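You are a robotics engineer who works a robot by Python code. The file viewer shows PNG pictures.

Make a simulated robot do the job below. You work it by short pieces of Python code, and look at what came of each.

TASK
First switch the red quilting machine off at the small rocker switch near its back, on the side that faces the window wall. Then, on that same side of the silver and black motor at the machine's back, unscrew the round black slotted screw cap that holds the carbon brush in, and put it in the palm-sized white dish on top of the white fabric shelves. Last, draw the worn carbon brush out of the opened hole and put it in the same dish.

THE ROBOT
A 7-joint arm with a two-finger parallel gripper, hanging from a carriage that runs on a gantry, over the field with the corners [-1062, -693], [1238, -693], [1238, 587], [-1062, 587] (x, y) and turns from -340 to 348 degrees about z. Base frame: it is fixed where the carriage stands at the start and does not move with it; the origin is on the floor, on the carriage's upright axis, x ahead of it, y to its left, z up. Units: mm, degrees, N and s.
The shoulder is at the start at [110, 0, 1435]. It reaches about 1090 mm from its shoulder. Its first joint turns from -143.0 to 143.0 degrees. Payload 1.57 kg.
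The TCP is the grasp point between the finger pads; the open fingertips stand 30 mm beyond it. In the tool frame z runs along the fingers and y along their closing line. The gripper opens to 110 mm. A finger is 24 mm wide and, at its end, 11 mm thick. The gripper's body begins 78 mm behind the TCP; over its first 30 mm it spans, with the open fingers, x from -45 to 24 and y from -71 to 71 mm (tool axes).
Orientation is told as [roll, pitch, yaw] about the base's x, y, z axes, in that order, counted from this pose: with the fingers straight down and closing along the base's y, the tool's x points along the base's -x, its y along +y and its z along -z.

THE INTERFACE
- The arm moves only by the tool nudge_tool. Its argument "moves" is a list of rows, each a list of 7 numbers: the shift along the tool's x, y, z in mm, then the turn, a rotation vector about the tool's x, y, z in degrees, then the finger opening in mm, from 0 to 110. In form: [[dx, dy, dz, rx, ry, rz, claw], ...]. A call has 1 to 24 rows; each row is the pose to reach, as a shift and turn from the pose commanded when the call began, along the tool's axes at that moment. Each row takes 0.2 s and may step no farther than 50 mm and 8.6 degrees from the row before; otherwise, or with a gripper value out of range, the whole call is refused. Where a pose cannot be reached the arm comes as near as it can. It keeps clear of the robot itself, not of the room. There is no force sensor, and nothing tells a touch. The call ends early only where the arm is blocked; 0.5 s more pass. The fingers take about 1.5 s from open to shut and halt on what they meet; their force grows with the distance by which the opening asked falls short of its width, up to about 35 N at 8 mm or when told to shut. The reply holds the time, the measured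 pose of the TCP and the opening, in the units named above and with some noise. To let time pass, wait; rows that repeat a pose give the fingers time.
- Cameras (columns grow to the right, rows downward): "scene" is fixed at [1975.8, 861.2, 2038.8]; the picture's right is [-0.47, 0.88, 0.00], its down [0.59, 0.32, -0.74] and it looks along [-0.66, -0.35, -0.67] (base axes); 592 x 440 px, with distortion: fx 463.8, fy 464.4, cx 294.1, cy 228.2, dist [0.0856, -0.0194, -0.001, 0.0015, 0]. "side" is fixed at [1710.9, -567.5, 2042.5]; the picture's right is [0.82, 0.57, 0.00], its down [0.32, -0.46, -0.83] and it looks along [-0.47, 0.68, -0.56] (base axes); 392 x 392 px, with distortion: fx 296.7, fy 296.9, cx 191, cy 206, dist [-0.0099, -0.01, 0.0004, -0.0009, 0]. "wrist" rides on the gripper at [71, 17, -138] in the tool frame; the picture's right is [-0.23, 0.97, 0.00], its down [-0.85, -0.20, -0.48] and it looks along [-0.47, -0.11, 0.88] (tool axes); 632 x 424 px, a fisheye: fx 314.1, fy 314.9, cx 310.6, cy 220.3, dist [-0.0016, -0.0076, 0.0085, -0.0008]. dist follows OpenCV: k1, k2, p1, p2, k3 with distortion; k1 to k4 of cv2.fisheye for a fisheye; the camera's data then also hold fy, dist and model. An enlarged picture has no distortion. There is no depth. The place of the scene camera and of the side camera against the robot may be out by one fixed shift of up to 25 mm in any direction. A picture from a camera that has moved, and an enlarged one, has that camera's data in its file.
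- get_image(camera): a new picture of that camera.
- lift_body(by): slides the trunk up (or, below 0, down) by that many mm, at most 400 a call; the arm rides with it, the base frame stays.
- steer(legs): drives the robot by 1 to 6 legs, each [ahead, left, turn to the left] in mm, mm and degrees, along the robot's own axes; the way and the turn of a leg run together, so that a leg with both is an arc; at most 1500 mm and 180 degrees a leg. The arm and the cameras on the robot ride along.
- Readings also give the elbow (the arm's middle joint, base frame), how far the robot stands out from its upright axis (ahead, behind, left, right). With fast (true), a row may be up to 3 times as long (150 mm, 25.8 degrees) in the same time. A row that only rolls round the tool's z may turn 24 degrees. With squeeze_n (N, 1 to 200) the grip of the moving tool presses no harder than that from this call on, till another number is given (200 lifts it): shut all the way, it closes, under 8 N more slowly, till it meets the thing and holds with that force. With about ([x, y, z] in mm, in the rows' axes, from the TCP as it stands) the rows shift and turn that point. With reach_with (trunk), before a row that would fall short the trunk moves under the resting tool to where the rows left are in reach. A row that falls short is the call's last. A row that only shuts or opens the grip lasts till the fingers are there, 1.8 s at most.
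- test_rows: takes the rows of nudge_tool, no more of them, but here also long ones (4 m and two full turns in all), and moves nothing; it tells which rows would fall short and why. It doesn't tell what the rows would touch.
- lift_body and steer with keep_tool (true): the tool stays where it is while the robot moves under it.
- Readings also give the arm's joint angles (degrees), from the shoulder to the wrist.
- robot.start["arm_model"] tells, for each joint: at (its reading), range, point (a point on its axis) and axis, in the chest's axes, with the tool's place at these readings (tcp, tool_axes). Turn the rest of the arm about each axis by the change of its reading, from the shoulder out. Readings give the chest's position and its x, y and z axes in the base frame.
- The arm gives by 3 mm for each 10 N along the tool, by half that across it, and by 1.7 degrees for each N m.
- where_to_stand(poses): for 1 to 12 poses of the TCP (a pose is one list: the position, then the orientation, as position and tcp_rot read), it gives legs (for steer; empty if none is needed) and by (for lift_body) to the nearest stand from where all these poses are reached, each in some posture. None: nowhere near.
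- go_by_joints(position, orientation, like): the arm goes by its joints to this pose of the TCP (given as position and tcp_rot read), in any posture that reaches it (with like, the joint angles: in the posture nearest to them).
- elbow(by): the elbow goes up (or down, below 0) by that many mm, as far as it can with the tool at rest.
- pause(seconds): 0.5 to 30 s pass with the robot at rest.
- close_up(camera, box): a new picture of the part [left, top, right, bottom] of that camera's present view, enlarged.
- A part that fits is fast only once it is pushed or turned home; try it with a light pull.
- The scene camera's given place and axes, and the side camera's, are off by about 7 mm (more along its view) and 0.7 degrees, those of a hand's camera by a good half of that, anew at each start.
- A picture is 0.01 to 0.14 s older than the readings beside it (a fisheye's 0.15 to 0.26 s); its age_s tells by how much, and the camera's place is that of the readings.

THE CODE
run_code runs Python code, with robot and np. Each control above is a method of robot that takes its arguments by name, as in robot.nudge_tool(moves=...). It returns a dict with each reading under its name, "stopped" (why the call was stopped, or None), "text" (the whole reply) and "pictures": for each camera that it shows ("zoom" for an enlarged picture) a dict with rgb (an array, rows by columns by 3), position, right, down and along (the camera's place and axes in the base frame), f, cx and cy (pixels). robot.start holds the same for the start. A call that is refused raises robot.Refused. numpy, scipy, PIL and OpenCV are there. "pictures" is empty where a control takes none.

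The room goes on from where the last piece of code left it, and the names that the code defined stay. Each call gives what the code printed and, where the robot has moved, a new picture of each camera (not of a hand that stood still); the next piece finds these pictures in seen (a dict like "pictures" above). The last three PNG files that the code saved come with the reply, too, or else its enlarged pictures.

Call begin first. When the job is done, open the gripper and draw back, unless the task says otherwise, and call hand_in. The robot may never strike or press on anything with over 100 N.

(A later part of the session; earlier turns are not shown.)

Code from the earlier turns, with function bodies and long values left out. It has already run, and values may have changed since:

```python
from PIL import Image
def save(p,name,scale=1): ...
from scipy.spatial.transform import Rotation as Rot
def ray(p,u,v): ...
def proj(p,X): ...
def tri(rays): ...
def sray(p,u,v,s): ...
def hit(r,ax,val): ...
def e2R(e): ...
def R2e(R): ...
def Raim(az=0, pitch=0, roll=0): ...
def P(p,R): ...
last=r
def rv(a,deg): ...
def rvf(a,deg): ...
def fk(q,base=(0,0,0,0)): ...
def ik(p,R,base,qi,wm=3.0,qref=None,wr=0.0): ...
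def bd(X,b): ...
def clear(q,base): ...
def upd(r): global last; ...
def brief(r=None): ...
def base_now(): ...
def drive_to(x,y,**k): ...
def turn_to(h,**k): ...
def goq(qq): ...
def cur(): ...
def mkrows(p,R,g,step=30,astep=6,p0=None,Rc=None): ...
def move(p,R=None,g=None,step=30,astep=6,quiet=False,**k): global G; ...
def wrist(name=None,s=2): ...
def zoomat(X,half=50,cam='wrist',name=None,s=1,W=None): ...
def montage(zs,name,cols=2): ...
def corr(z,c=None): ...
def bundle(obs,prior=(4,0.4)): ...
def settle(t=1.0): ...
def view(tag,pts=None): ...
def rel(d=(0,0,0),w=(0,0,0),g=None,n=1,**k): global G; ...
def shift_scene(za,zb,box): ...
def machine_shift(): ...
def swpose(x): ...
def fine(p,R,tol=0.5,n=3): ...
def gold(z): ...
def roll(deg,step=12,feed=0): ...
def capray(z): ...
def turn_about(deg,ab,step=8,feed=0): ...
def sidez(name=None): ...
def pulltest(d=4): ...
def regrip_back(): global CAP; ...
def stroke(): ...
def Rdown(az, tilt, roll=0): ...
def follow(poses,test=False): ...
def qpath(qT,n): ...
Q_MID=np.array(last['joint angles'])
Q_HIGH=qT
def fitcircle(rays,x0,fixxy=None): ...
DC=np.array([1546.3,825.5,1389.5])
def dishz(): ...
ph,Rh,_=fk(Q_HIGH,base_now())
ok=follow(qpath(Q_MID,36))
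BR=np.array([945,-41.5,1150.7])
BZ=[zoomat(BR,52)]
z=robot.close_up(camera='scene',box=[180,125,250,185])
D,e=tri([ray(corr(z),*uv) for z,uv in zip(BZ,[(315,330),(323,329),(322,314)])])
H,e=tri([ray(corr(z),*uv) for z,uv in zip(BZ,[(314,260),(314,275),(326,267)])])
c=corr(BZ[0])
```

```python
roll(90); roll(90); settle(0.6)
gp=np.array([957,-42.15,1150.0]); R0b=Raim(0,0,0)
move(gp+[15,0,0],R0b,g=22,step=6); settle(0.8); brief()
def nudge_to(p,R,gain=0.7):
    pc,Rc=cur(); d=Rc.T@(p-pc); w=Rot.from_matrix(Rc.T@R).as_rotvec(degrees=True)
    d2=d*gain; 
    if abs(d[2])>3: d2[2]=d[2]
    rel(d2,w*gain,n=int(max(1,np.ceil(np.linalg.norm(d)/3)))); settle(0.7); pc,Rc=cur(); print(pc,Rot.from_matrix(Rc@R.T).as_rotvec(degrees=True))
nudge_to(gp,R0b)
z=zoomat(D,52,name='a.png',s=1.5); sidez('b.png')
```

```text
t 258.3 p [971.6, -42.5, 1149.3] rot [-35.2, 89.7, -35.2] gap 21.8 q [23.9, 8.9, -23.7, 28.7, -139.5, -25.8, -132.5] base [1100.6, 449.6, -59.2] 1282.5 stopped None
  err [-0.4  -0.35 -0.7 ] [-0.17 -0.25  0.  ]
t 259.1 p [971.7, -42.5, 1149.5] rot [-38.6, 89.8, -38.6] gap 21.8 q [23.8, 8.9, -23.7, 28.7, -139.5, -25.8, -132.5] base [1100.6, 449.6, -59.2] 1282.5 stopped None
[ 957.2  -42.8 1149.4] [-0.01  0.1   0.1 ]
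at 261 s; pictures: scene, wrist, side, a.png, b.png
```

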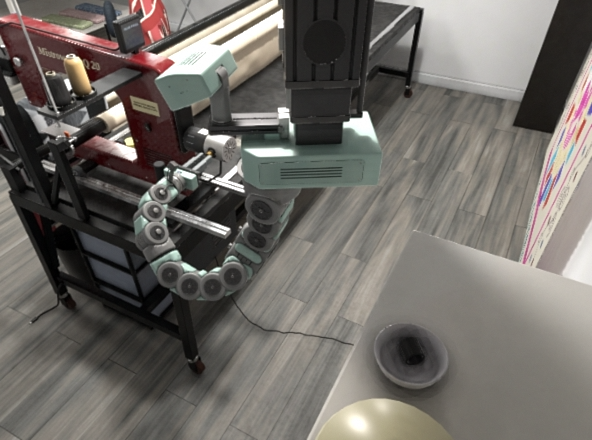

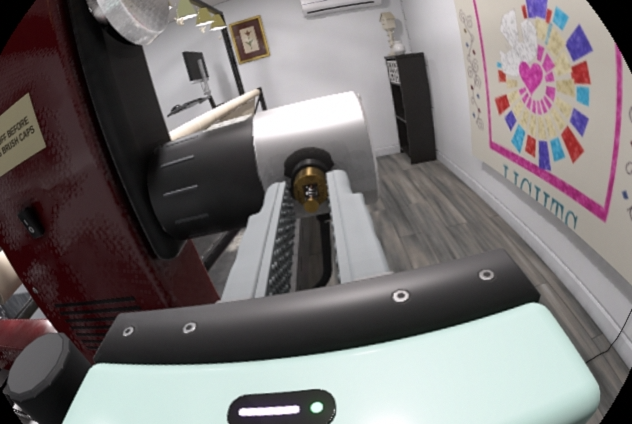

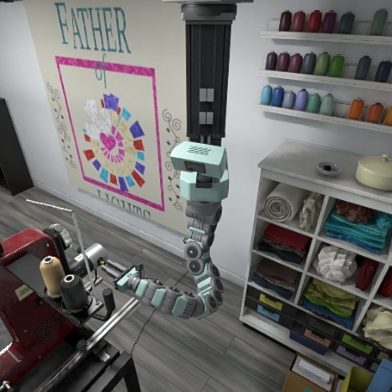

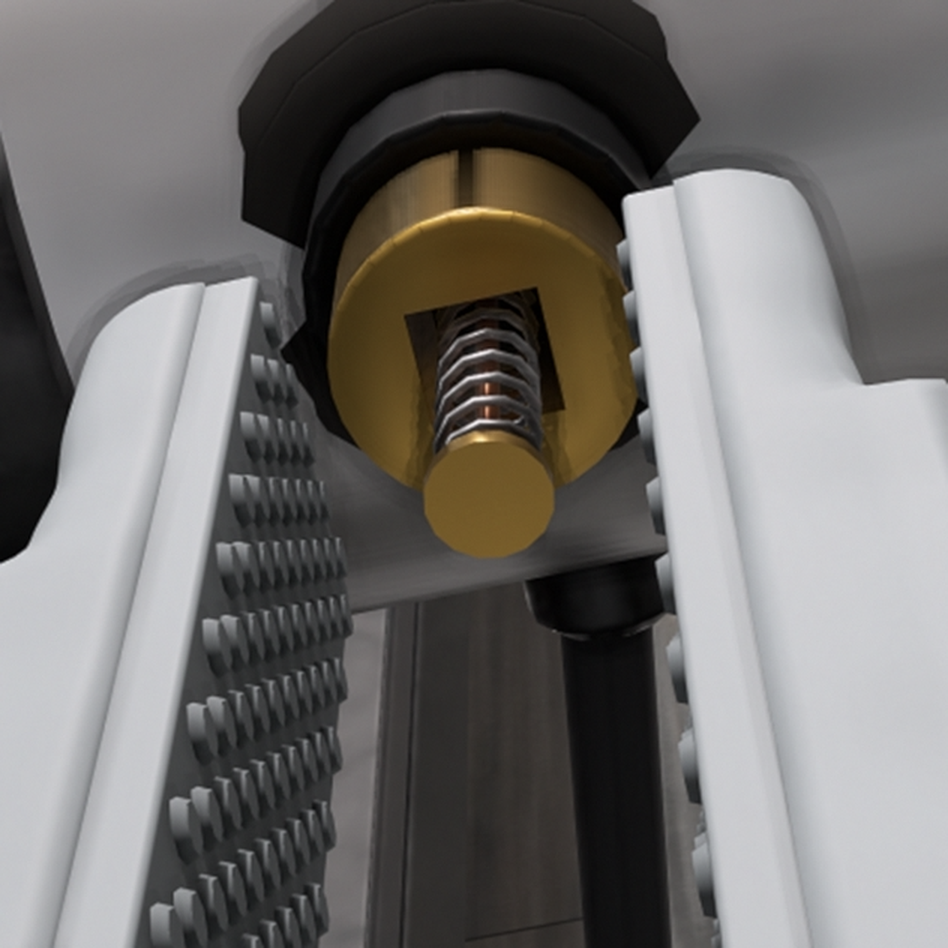

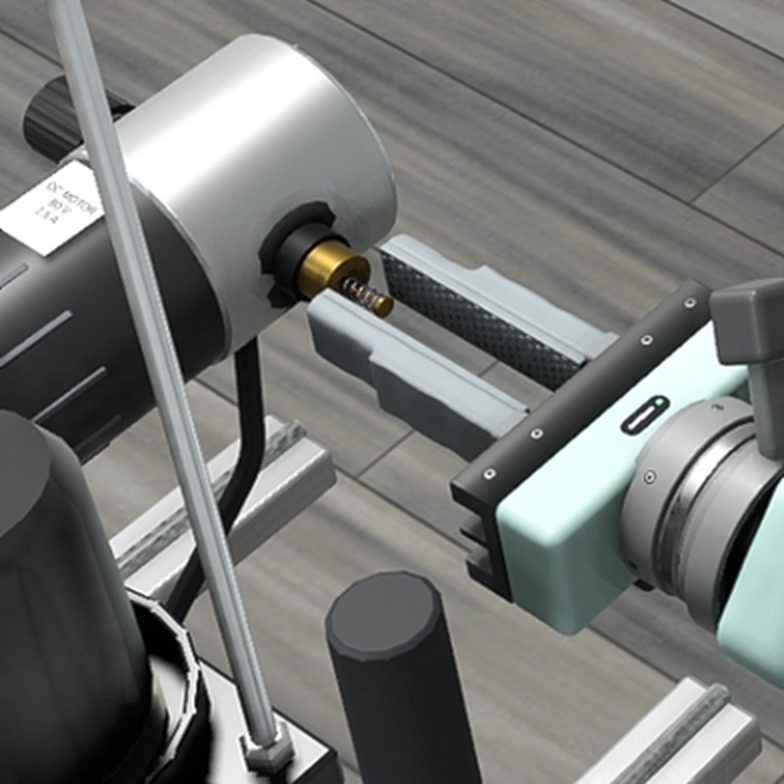

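```python
def intool(z,u,v,zt,s=1.5):
    p0,Rc=z['tcp']; o,d=sray(corr(z),u,v,s); return hit((Rc.T@(o-p0),Rc.T@d),2,zt)
a,b=intool(z,252,278,30),intool(z,624,196,30); dd=intool(z,489,499,957.2-942.7); print(a,b,dd)
off=dd[1]-(a[1]+b[1])/2; print(off)
rel((0.5,float(np.clip(off,-1.2,1.2)),0)); settle(0.6); brief()
rel(g=0,squeeze_n=18); settle(1.0); brief()
z=zoomat(D,52,name='a.png',s=1.5); sidez('b.png'); print(machine_shift()[0])
```

```text
[ 10.95 -11.75  30.  ] [11.09 12.59 30.  ] [-0.45  1.21 14.5 ]
0.7927884153099338
t 262.0 p [957.2, -42.8, 1149.4] rot [-176.1, 89.8, -176.0] gap 21.8 q [25.6, 8.7, -23.8, 29.0, -138.6, -24.9, -133.0] base [1100.6, 449.6, -59.2] 1282.5 stopped None
t 264.2 p [958.5, -40.7, 1150.9] rot [-179.2, 89.7, -179.0] gap 6.6 q [25.4, 8.7, -23.8, 29.1, -138.7, -24.8, -133.3] base [1100.6, 449.6, -59.2] 1282.5 stopped None
[-0.32  1.25  0.  ]
at 264 s; pictures: scene, wrist, side, a.png, b.png
```

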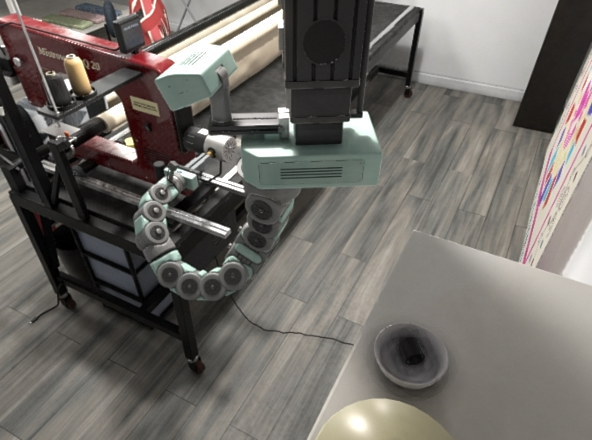

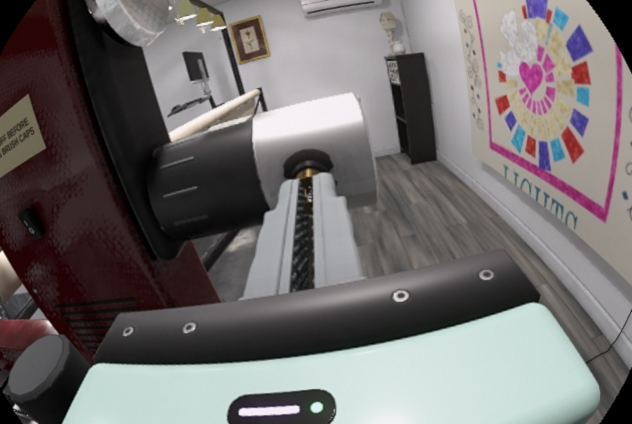

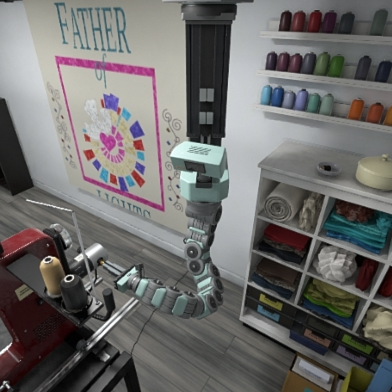

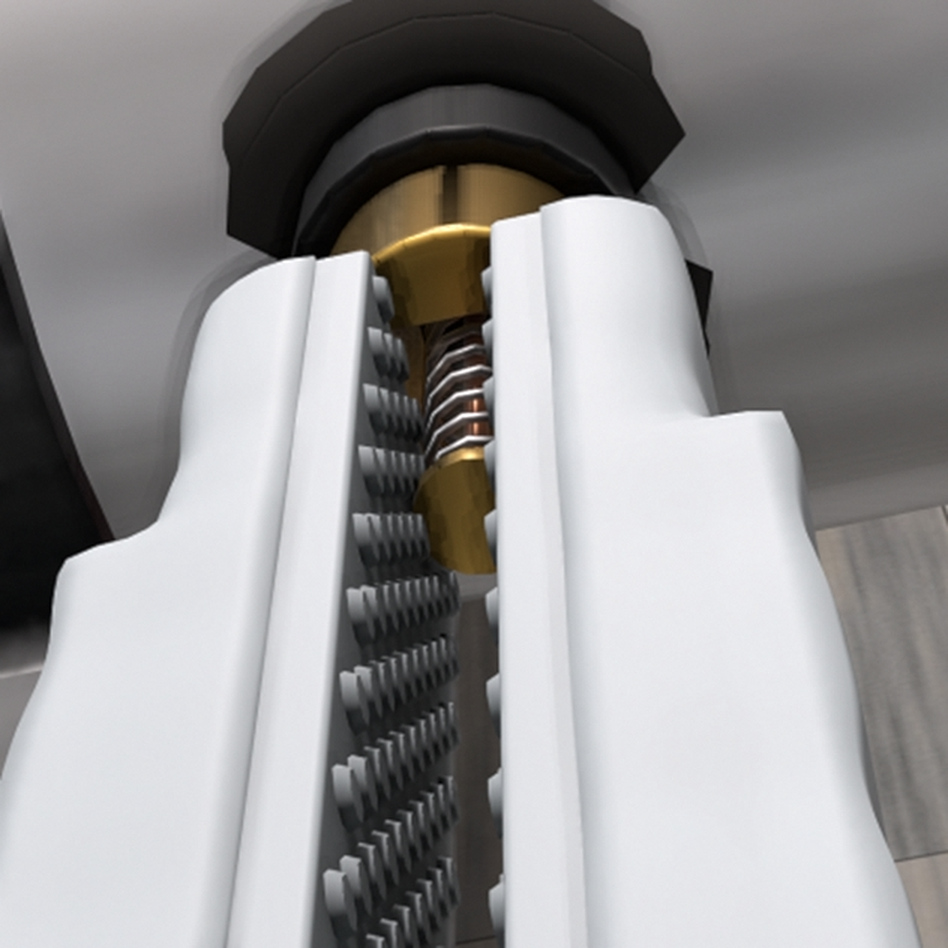

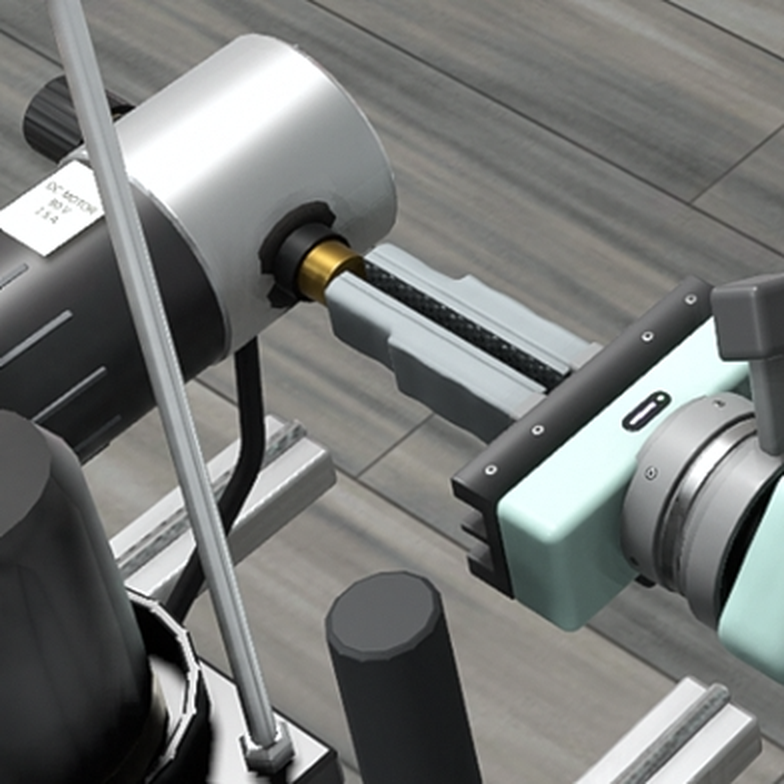

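```python
def sidez2(): return robot.close_up(camera='side',box=[85,245,141,301])['pictures']['zoom']
zs=[]
for d in (6,10,10,10):
    rel((0,0,-d),n=int(d/1.5)); settle(0.5); brief(); zs.append(sidez2())
montage(zs,'a.png'); Image.open('a.png').resize((1254,1254),Image.LANCZOS).save('a.png')
z=robot.close_up(camera='scene',box=[175,130,245,190]); save(z['pictures']['zoom'],'c.png',1.5); print(machine_shift()[0])
```

```text
t 265.8 p [962.6, -42.3, 1150.8] rot [-175.8, 89.7, -175.7] gap 6.6 q [24.7, 8.7, -23.6, 29.0, -138.9, -25.2, -133.1] base [1100.6, 449.6, -59.2] 1282.5 stopped None
t 267.9 p [973.5, -41.5, 1149.7] rot [-177.9, 89.8, -177.8] gap 6.6 q [23.3, 8.8, -23.3, 28.8, -139.3, -25.8, -132.8] base [1100.6, 449.6, -59.2] 1282.5 stopped None
t 269.9 p [983.0, -40.4, 1152.2] rot [-176.5, 89.7, -176.4] gap 6.6 q [22.2, 8.9, -23.0, 28.6, -139.7, -26.3, -132.7] base [1100.6, 449.6, -59.2] 1282.5 stopped None
t 271.8 p [992.2, -41.2, 1150.9] rot [-177.5, 89.8, -177.4] gap 6.6 q [20.9, 9.0, -22.7, 28.4, -140.1, -26.9, -132.4] base [1100.6, 449.6, -59.2] 1282.5 stopped None
[-0.32  1.25  0.  ]
at 272 s; pictures: scene, wrist, side, a.png, c.png
```

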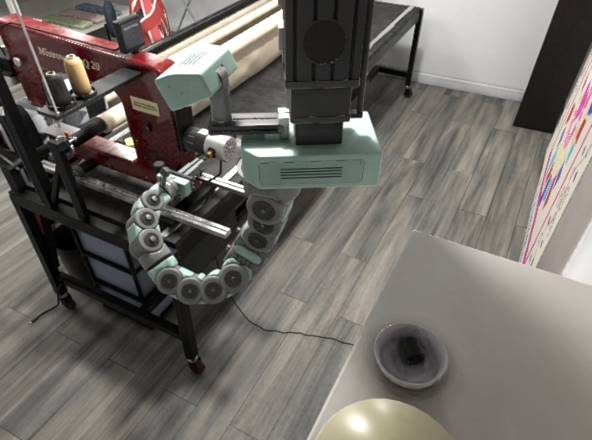

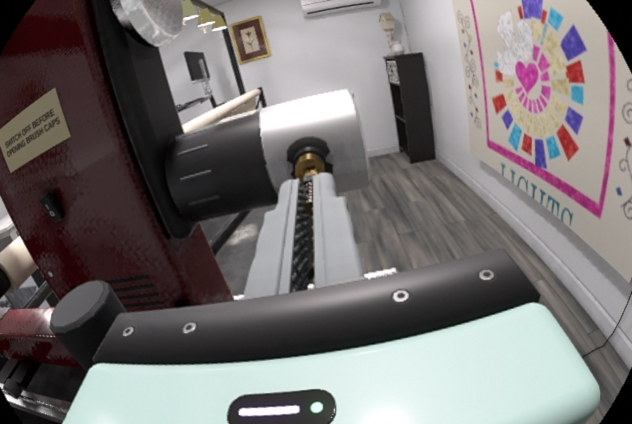

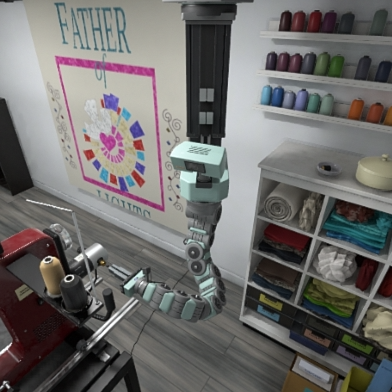

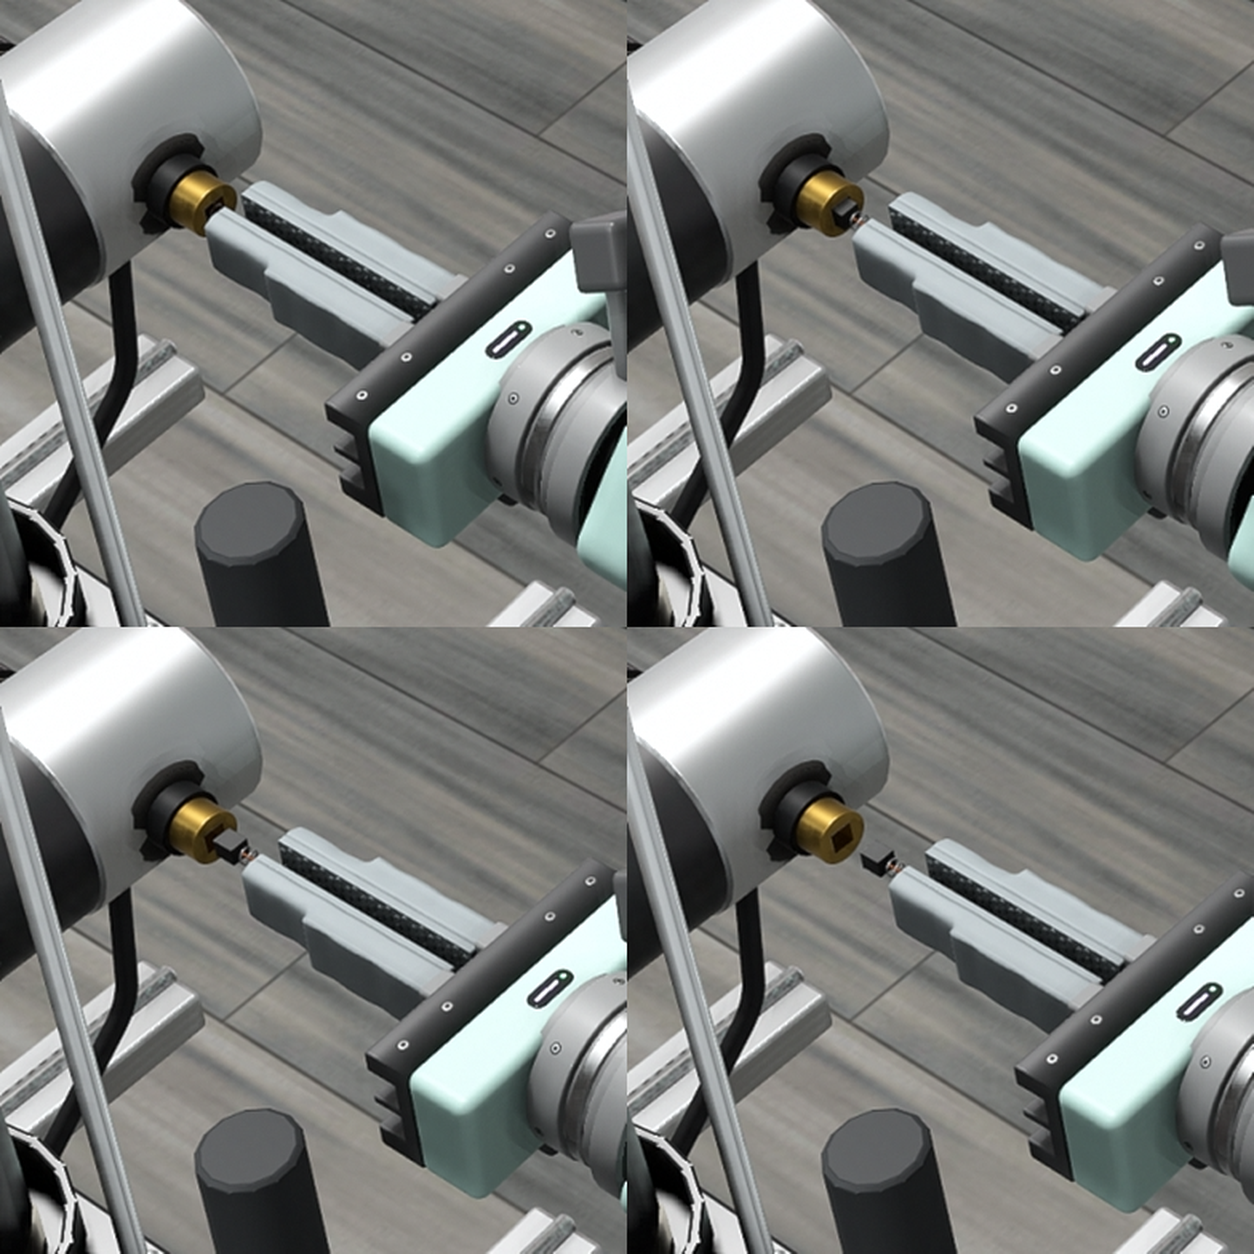

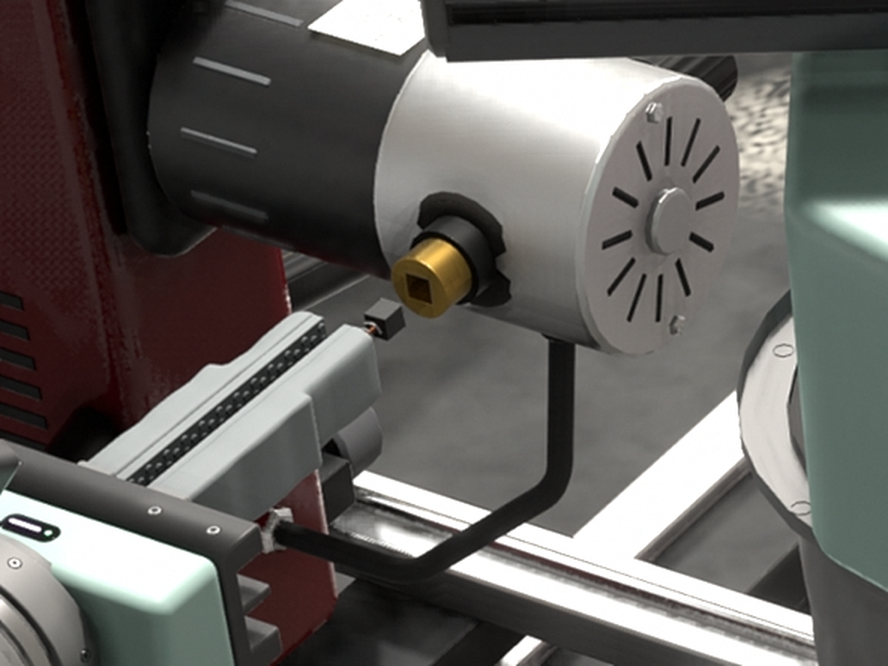

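```python
move([1090,-42,1151],Raim(4,0,15),step=10,astep=3); settle(0.5)
def tipz(half=52):
    pc,Rc=cur(); return zoomat(pc+Rc@[0,0,35],half)
zs=[tipz()]
upd(robot.lift_body(by=float(1411-last['chest position'][2])));brief()
turn_to(-20);brief()
drive_to(884,400);settle(0.5);brief(); zs.append(tipz())
ok=follow(qpath(Q_HIGH,48)); settle(); print(ok); zs.append(tipz()); montage(zs,'a.png')
```

```text
t 274.3 p [1090.4, -42.7, 1149.9] rot [90.4, 75.0, 94.1] gap 6.6 q [10.0, 9.9, -22.1, 26.3, -144.4, -30.9, -144.8] base [1100.6, 449.5, -59.2] 1283.0 stopped None
  err [ 0.4 -0.7 -1.1] [-0.01  0.1  -0.29]
t 276.9 p [1092.2, -42.8, 1277.8] rot [90.3, 75.0, 94.1] gap 6.6 q [10.3, 9.9, -22.5, 26.2, -145.0, -30.8, -144.5] base [1100.6, 449.6, -59.2] 1410.7 stopped None
t 279.1 p [1412.1, 71.7, 1278.2] rot [90.2, 75.0, 134.6] gap 6.6 q [10.3, 9.9, -22.5, 26.2, -145.0, -30.8, -144.5] base [1094.1, 449.2, -18.4] 1410.8 stopped None
t 281.4 p [1201.4, 20.7, 1278.3] rot [90.3, 75.0, 134.6] gap 6.6 q [10.3, 9.9, -22.5, 26.2, -145.0, -30.8, -144.5] base [887.5, 401.3, -18.8] 1411.4 stopped None
t 287.3 p [1566.5, -68.7, 1331.5] rot [-2.8, 60.4, 99.5] gap 6.6 q [33.5, 23.5, -30.2, 16.3, -78.5, -32.5, -145.2] base [885.5, 396.0, -18.6] 1408.0 stopped None
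t 292.5 p [1713.6, 118.2, 1502.0] rot [-11.8, 49.3, 145.4] gap 6.6 q [29.1, 36.4, -17.6, 11.9, 3.2, -34.4, -157.7] base [885.5, 396.0, -18.6] 1408.0 stopped None
True
at 294 s; pictures: scene, wrist, side, a.png
```

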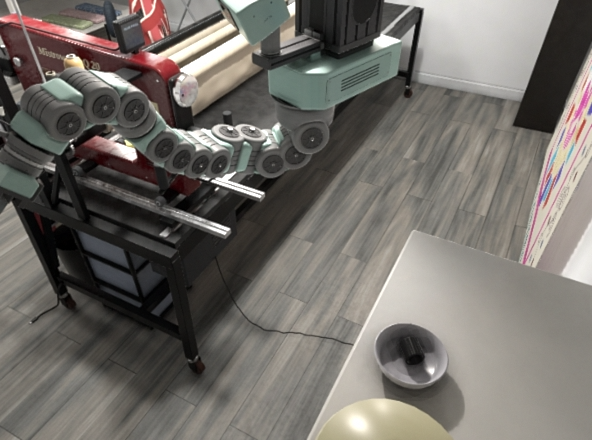

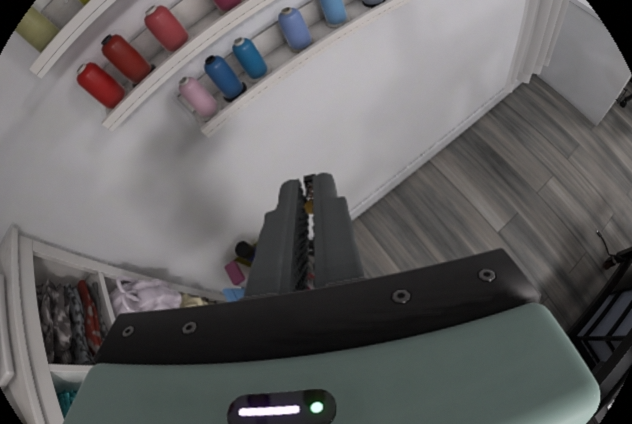

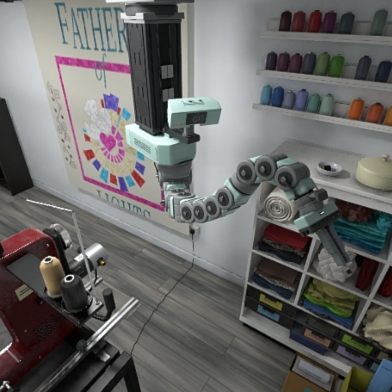

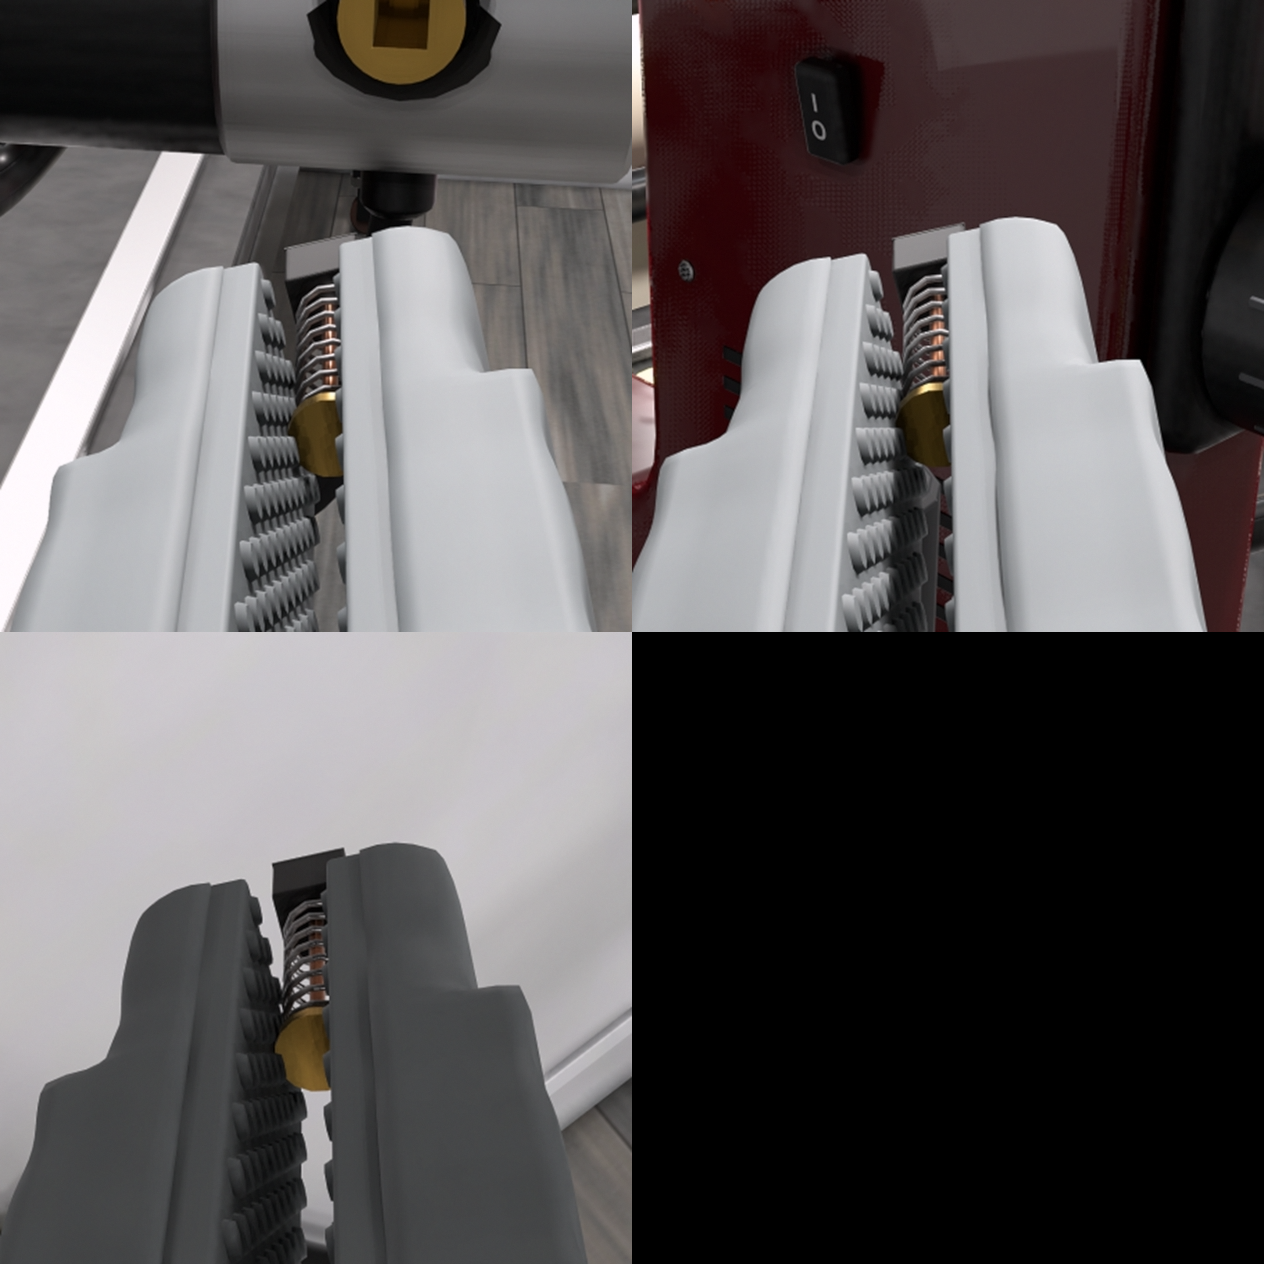

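```python
drive_to(680,270);brief()
turn_to(39);brief()
drive_to(790,275);settle();brief()
E1=zoomat(DC+[0,0,15],80,name='a.png',s=1.5)
z=robot.close_up(camera='side',box=[290,130,356,196]); save(z['pictures']['zoom'],'b.png',2)
```

```text
t 295.4 p [1510.7, -14.5, 1502.7] rot [-11.9, 49.3, 145.3] gap 6.6 q [29.0, 36.4, -17.5, 11.9, 3.3, -34.4, -157.7] base [683.3, 267.6, -18.8] 1408.2 stopped None
t 298.4 p [1354.5, 831.7, 1502.3] rot [-11.8, 49.3, -155.9] gap 6.6 q [29.1, 36.4, -17.5, 11.9, 3.2, -34.4, -157.7] base [681.0, 269.6, 39.9] 1408.2 stopped None
t 300.8 p [1461.4, 836.9, 1501.7] rot [-11.9, 49.3, -155.9] gap 6.6 q [29.0, 36.4, -17.5, 11.9, 3.3, -34.4, -157.7] base [788.2, 277.5, 40.5] 1408.6 stopped None
at 301 s; pictures: scene, wrist, side, a.png, b.png
```

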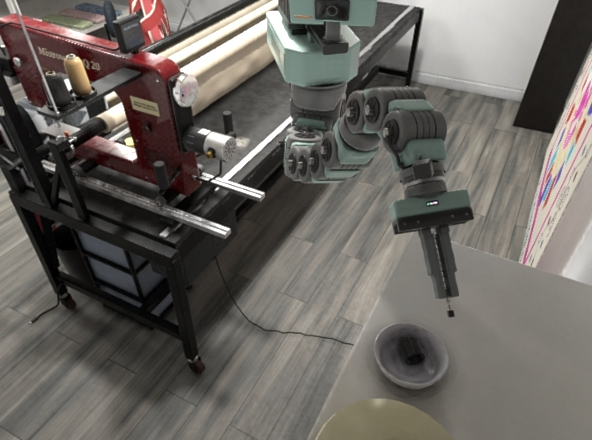

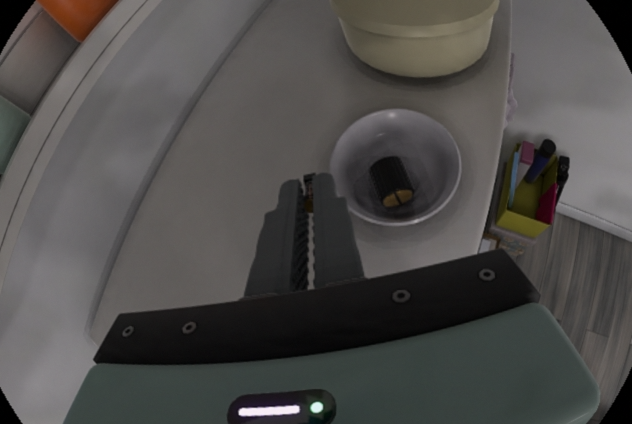

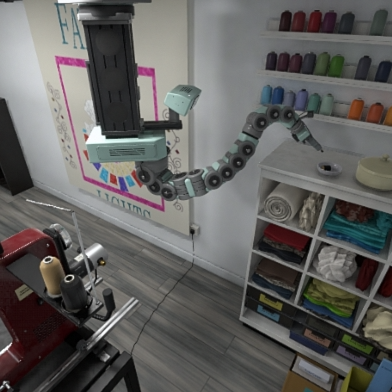

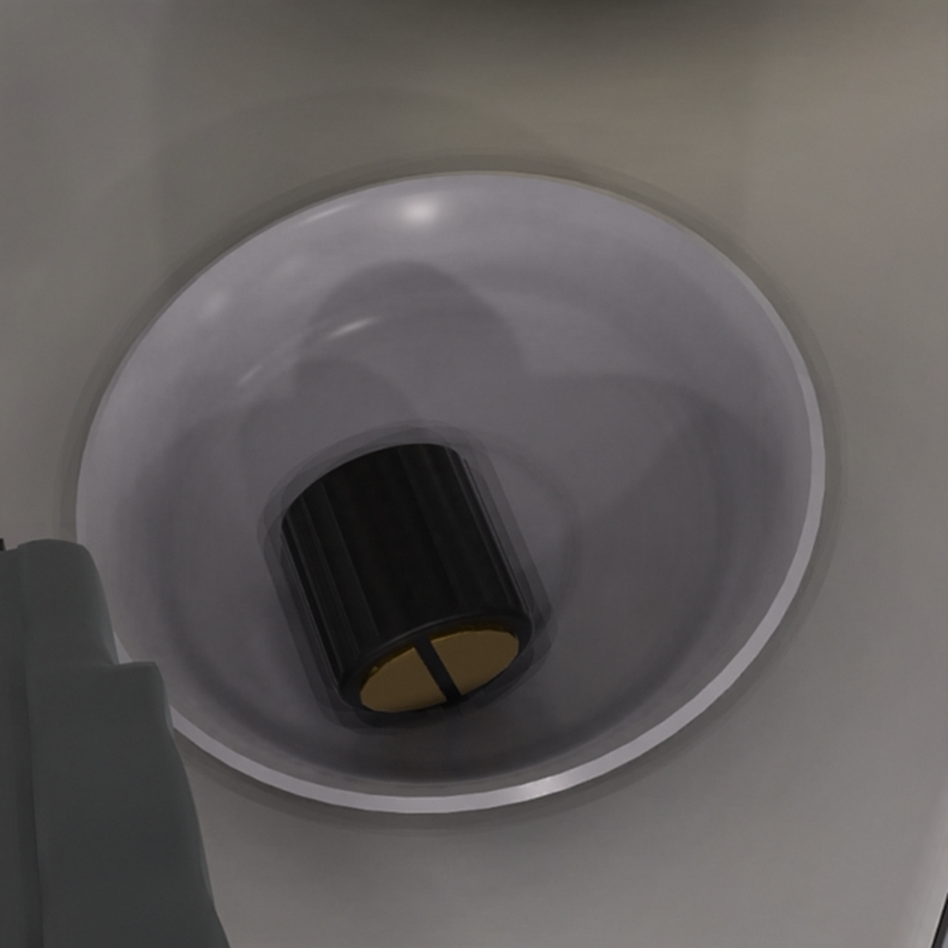

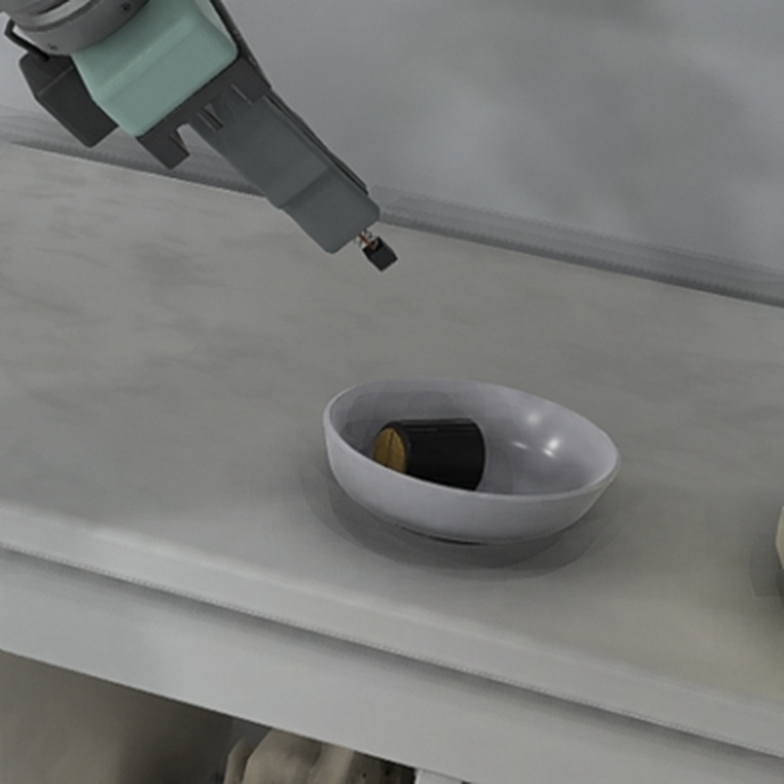

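```python
hd=last['robot x, y, heading'][2]; fw=rvf([0,0,1],hd)@[1,0,0]; lf=rvf([0,0,1],hd)@[0,1,0]
c=corr(E1)
for nm,uv in [('gold',(438,667)),('far L',(284,525)),('far R',(462,462)),('near R',(532,632)),('near L',(343,695))]:
    X=hit(sray(c,*uv,1.5),2,1405.5)-DC; print(nm,round(X@fw,1),round(X@lf,1))
rim=[sray(c,u,v,1.5) for u,v in [(480,171),(77,510),(825,460),(430,813),(200,275),(720,255),(740,675),(220,758)]]
print([np.round(np.linalg.norm(hit(r,2,1418.1)[:2]-DC[:2]),1) for r in rim])
# brush far top edge, from the last close-up of the tips
zt=zs[-1]; p0,Rc=zt['tcp']; o,d=ray(corr(zt),309,224); print('brush end',hit((Rc.T@(o-p0),Rc.T@d),0,4.0))
o,d=ray(corr(zt),308,420); print('disc',hit((Rc.T@(o-p0),Rc.T@d),0,-1.0))
drive_to(866,258); settle(); brief()
```

```text
gold -25.4 7.9
far L 7.8 21.0
far R 6.3 -8.5
near R -25.6 -6.9
near L -24.2 22.7
[np.float64(55.5), np.float64(54.2), np.float64(55.3), np.float64(54.3), np.float64(54.4), np.float64(55.1), np.float64(54.8), np.float64(53.9)]
brush end [ 4.    0.01 54.6 ]
disc [-1.   -1.1  16.52]
t 303.1 p [1537.5, 816.6, 1501.6] rot [-11.9, 49.3, -155.9] gap 6.6 q [29.0, 36.4, -17.5, 11.9, 3.3, -34.4, -157.7] base [865.4, 258.4, 40.1] 1408.2 stopped None
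at 303 s; pictures: scene, wrist, side
```

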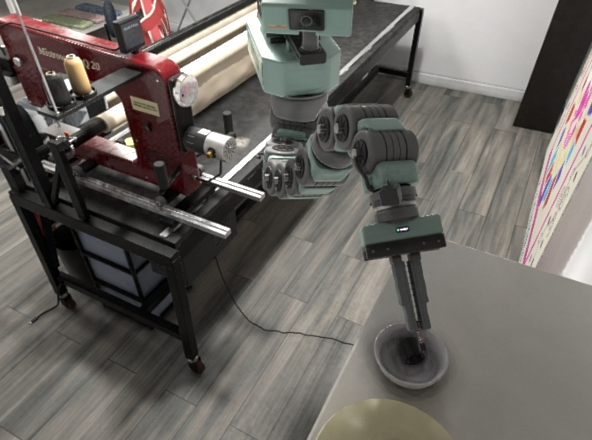

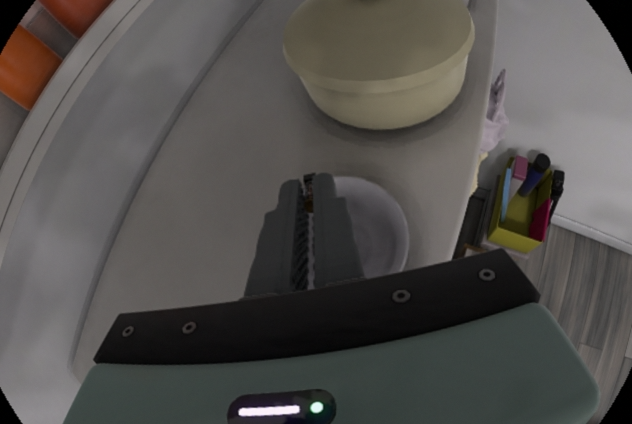

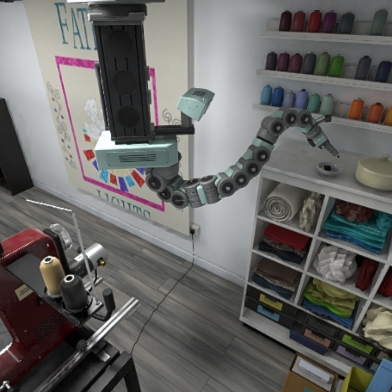

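```python
Rd=Rdown(hd,41,-10); print(Rd[:,1]@lf,Rd[2,1])
low=Rd@np.array([-4,0,55.]); tgt=DC+12*fw-25*lf+[0,0,4]-low; print(tgt)
for nm,a in [('tipA',[-11,17,30]),('tipB',[-11,-17,30]),('stepA',[-12,22,0]),('stepB',[-12,-22,0])]:
    X=tgt+Rd@np.array(a,float)-DC; print(nm,round(X@fw,1),round(X@lf,1),'r',round(np.hypot(*X[:2]),1),'h',round(X[2],1))
print(robot.test_rows(moves=mkrows(tgt,Rd,0,10,2))['text'])
move(tgt+[0,0,45],Rd,step=8,astep=2); move(tgt+[0,0,15],Rd,step=5); settle(); brief()
zoomat(DC,90,name='a.png',s=1.5); save(dishz(),'b.png',1.5)
z=robot.close_up(camera='side',box=[295,135,361,201]); save(z['pictures']['zoom'],'c.png',2)
```

```text
-0.9848077530122081 -0.11392345482613737
[1546.93  792.25 1437.59]
tipA -11.8 -40.5 r 42.2 h 16.4
tipB -7.4 -7.0 r 10.2 h 20.3
stepA -32.9 -45.3 r 56.0 h 37.8
stepB -27.1 -1.9 r 27.2 h 42.8
every row is in reach
t 305.2 p [1545.6, 790.9, 1482.8] rot [-8.5, 40.1, -152.6] gap 6.6 q [19.8, 37.2, -9.9, 10.3, 6.9, -36.7, -164.3] base [865.4, 258.4, 40.1] 1411.2 stopped None
  err [-1.33 -1.35  0.21] [-0.12  0.1  -0.  ]
t 307.1 p [1548.5, 791.9, 1452.4] rot [-8.4, 40.1, -152.7] gap 6.6 q [23.9, 35.3, -13.0, 11.9, 4.9, -36.9, -163.1] base [865.4, 258.5, 40.1] 1411.3 stopped None
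  err [ 1.57 -0.35 -0.19] [-0.19  0.07 -0.17]
t 308.1 p [1548.3, 792.1, 1452.5] rot [-8.4, 40.1, -152.6] gap 6.6 q [23.9, 35.3, -13.0, 11.8, 5.0, -36.9, -163.2] base [865.4, 258.4, 40.1] 1411.3 stopped None
at 308 s; pictures: scene, wrist, side, a.png, b.png, c.png
```

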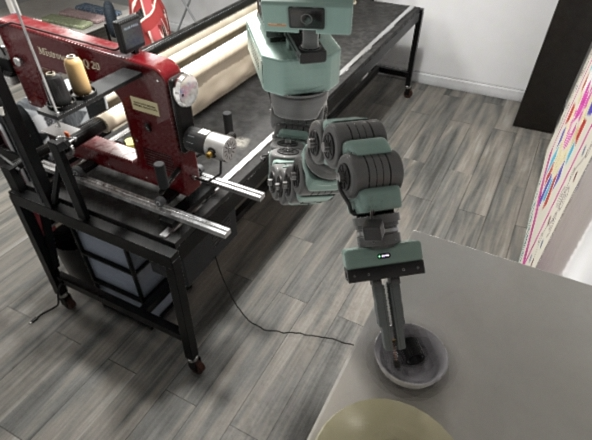

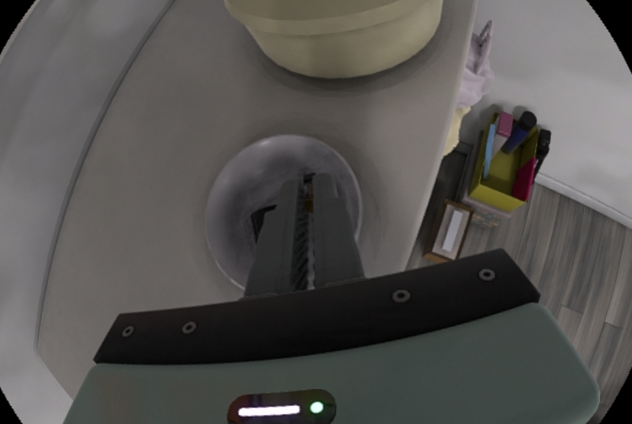

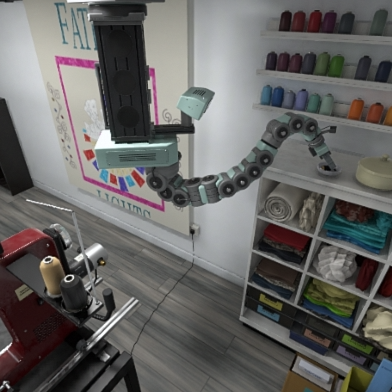

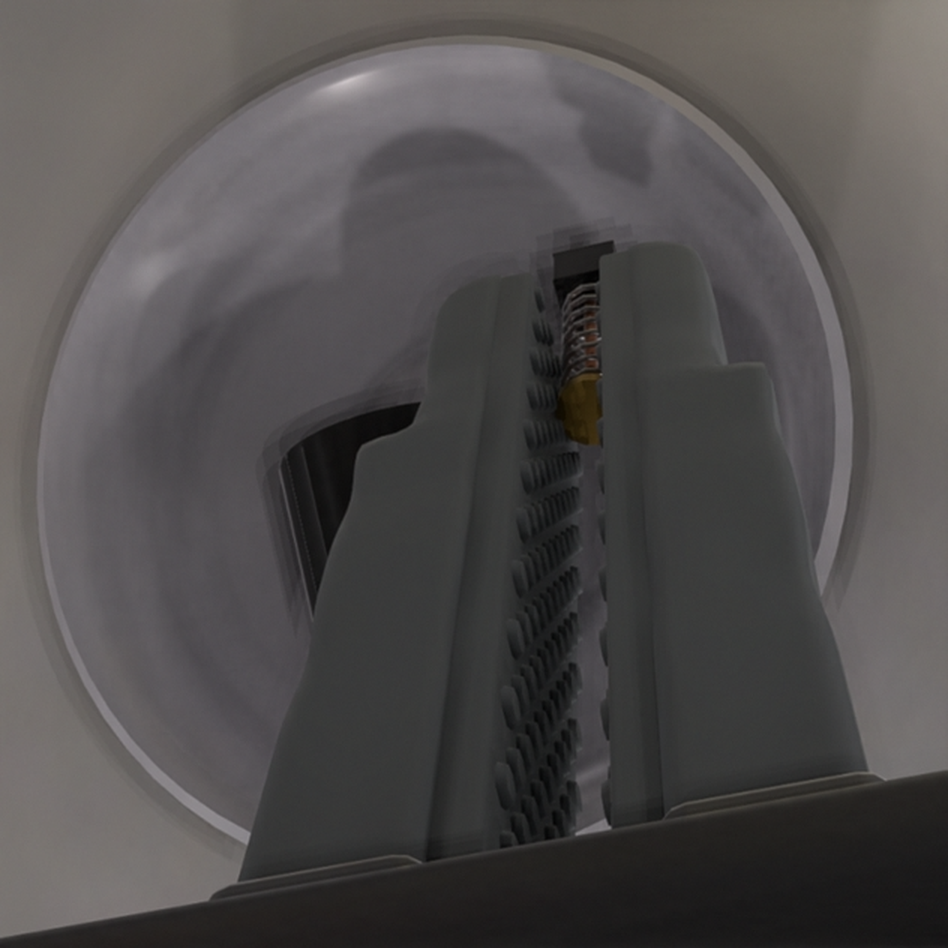

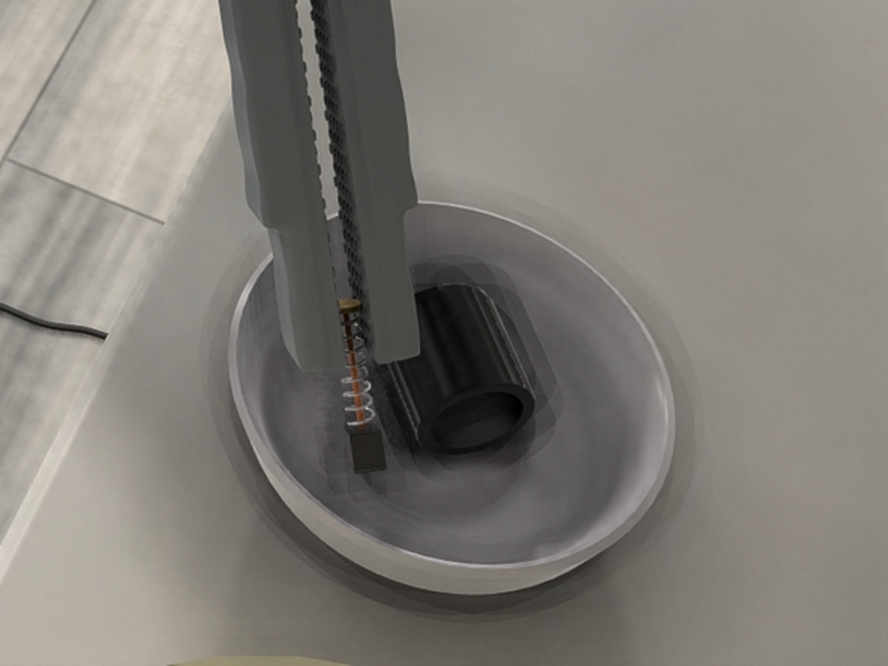

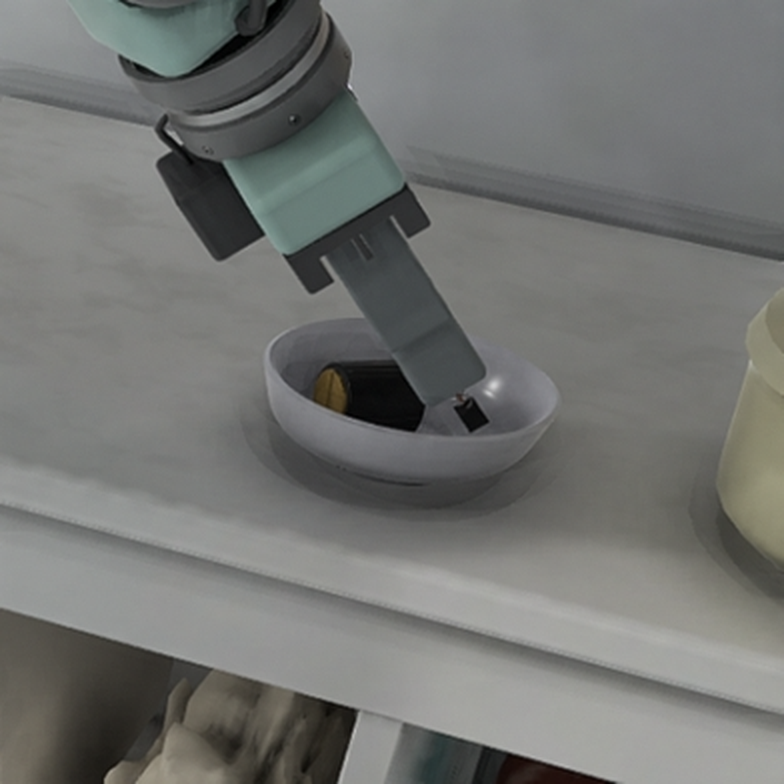

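```python
rel(cur()[1].T@np.array([-0.7,0,-14.0]),n=7); settle(0.8); brief(); zs=[dishz()]
rel(g=13); settle(1.5); brief(); zs.append(dishz())
rel((0,0,-35),n=9); settle(1); brief(); zs.append(dishz())
ph,Rh,_=fk(Q_HIGH,base_now()); move(ph-20*fw,Rh,step=10,astep=2); settle(1); zs.append(dishz())
montage(zs,'a.png')
```

```text
t 310.6 p [1547.0, 792.8, 1439.5] rot [-8.4, 40.1, -152.6] gap 6.6 q [27.1, 34.6, -15.4, 12.3, 3.8, -36.7, -162.2] base [865.4, 258.4, 40.1] 1412.5 stopped None
t 312.9 p [1547.0, 792.7, 1439.5] rot [-8.4, 40.1, -152.6] gap 13.6 q [27.1, 34.6, -15.4, 12.3, 3.8, -36.7, -162.2] base [865.4, 258.4, 40.1] 1412.5 stopped None
t 316.0 p [1530.3, 776.9, 1465.1] rot [-8.4, 40.1, -152.6] gap 13.6 q [31.1, 35.9, -17.0, 12.6, 7.1, -37.9, -159.8] base [865.4, 258.4, 40.1] 1410.6 stopped None
t 317.5 p [1519.7, 808.0, 1501.9] rot [-11.9, 49.0, -155.5] gap 13.6 q [31.5, 35.5, -19.7, 13.9, 1.6, -36.2, -157.1] base [865.4, 258.4, 40.1] 1410.6 stopped None
  err [-0.7   0.98  1.34] [ 0.13  0.04 -0.1 ]
at 318 s; pictures: scene, wrist, side, a.png
```

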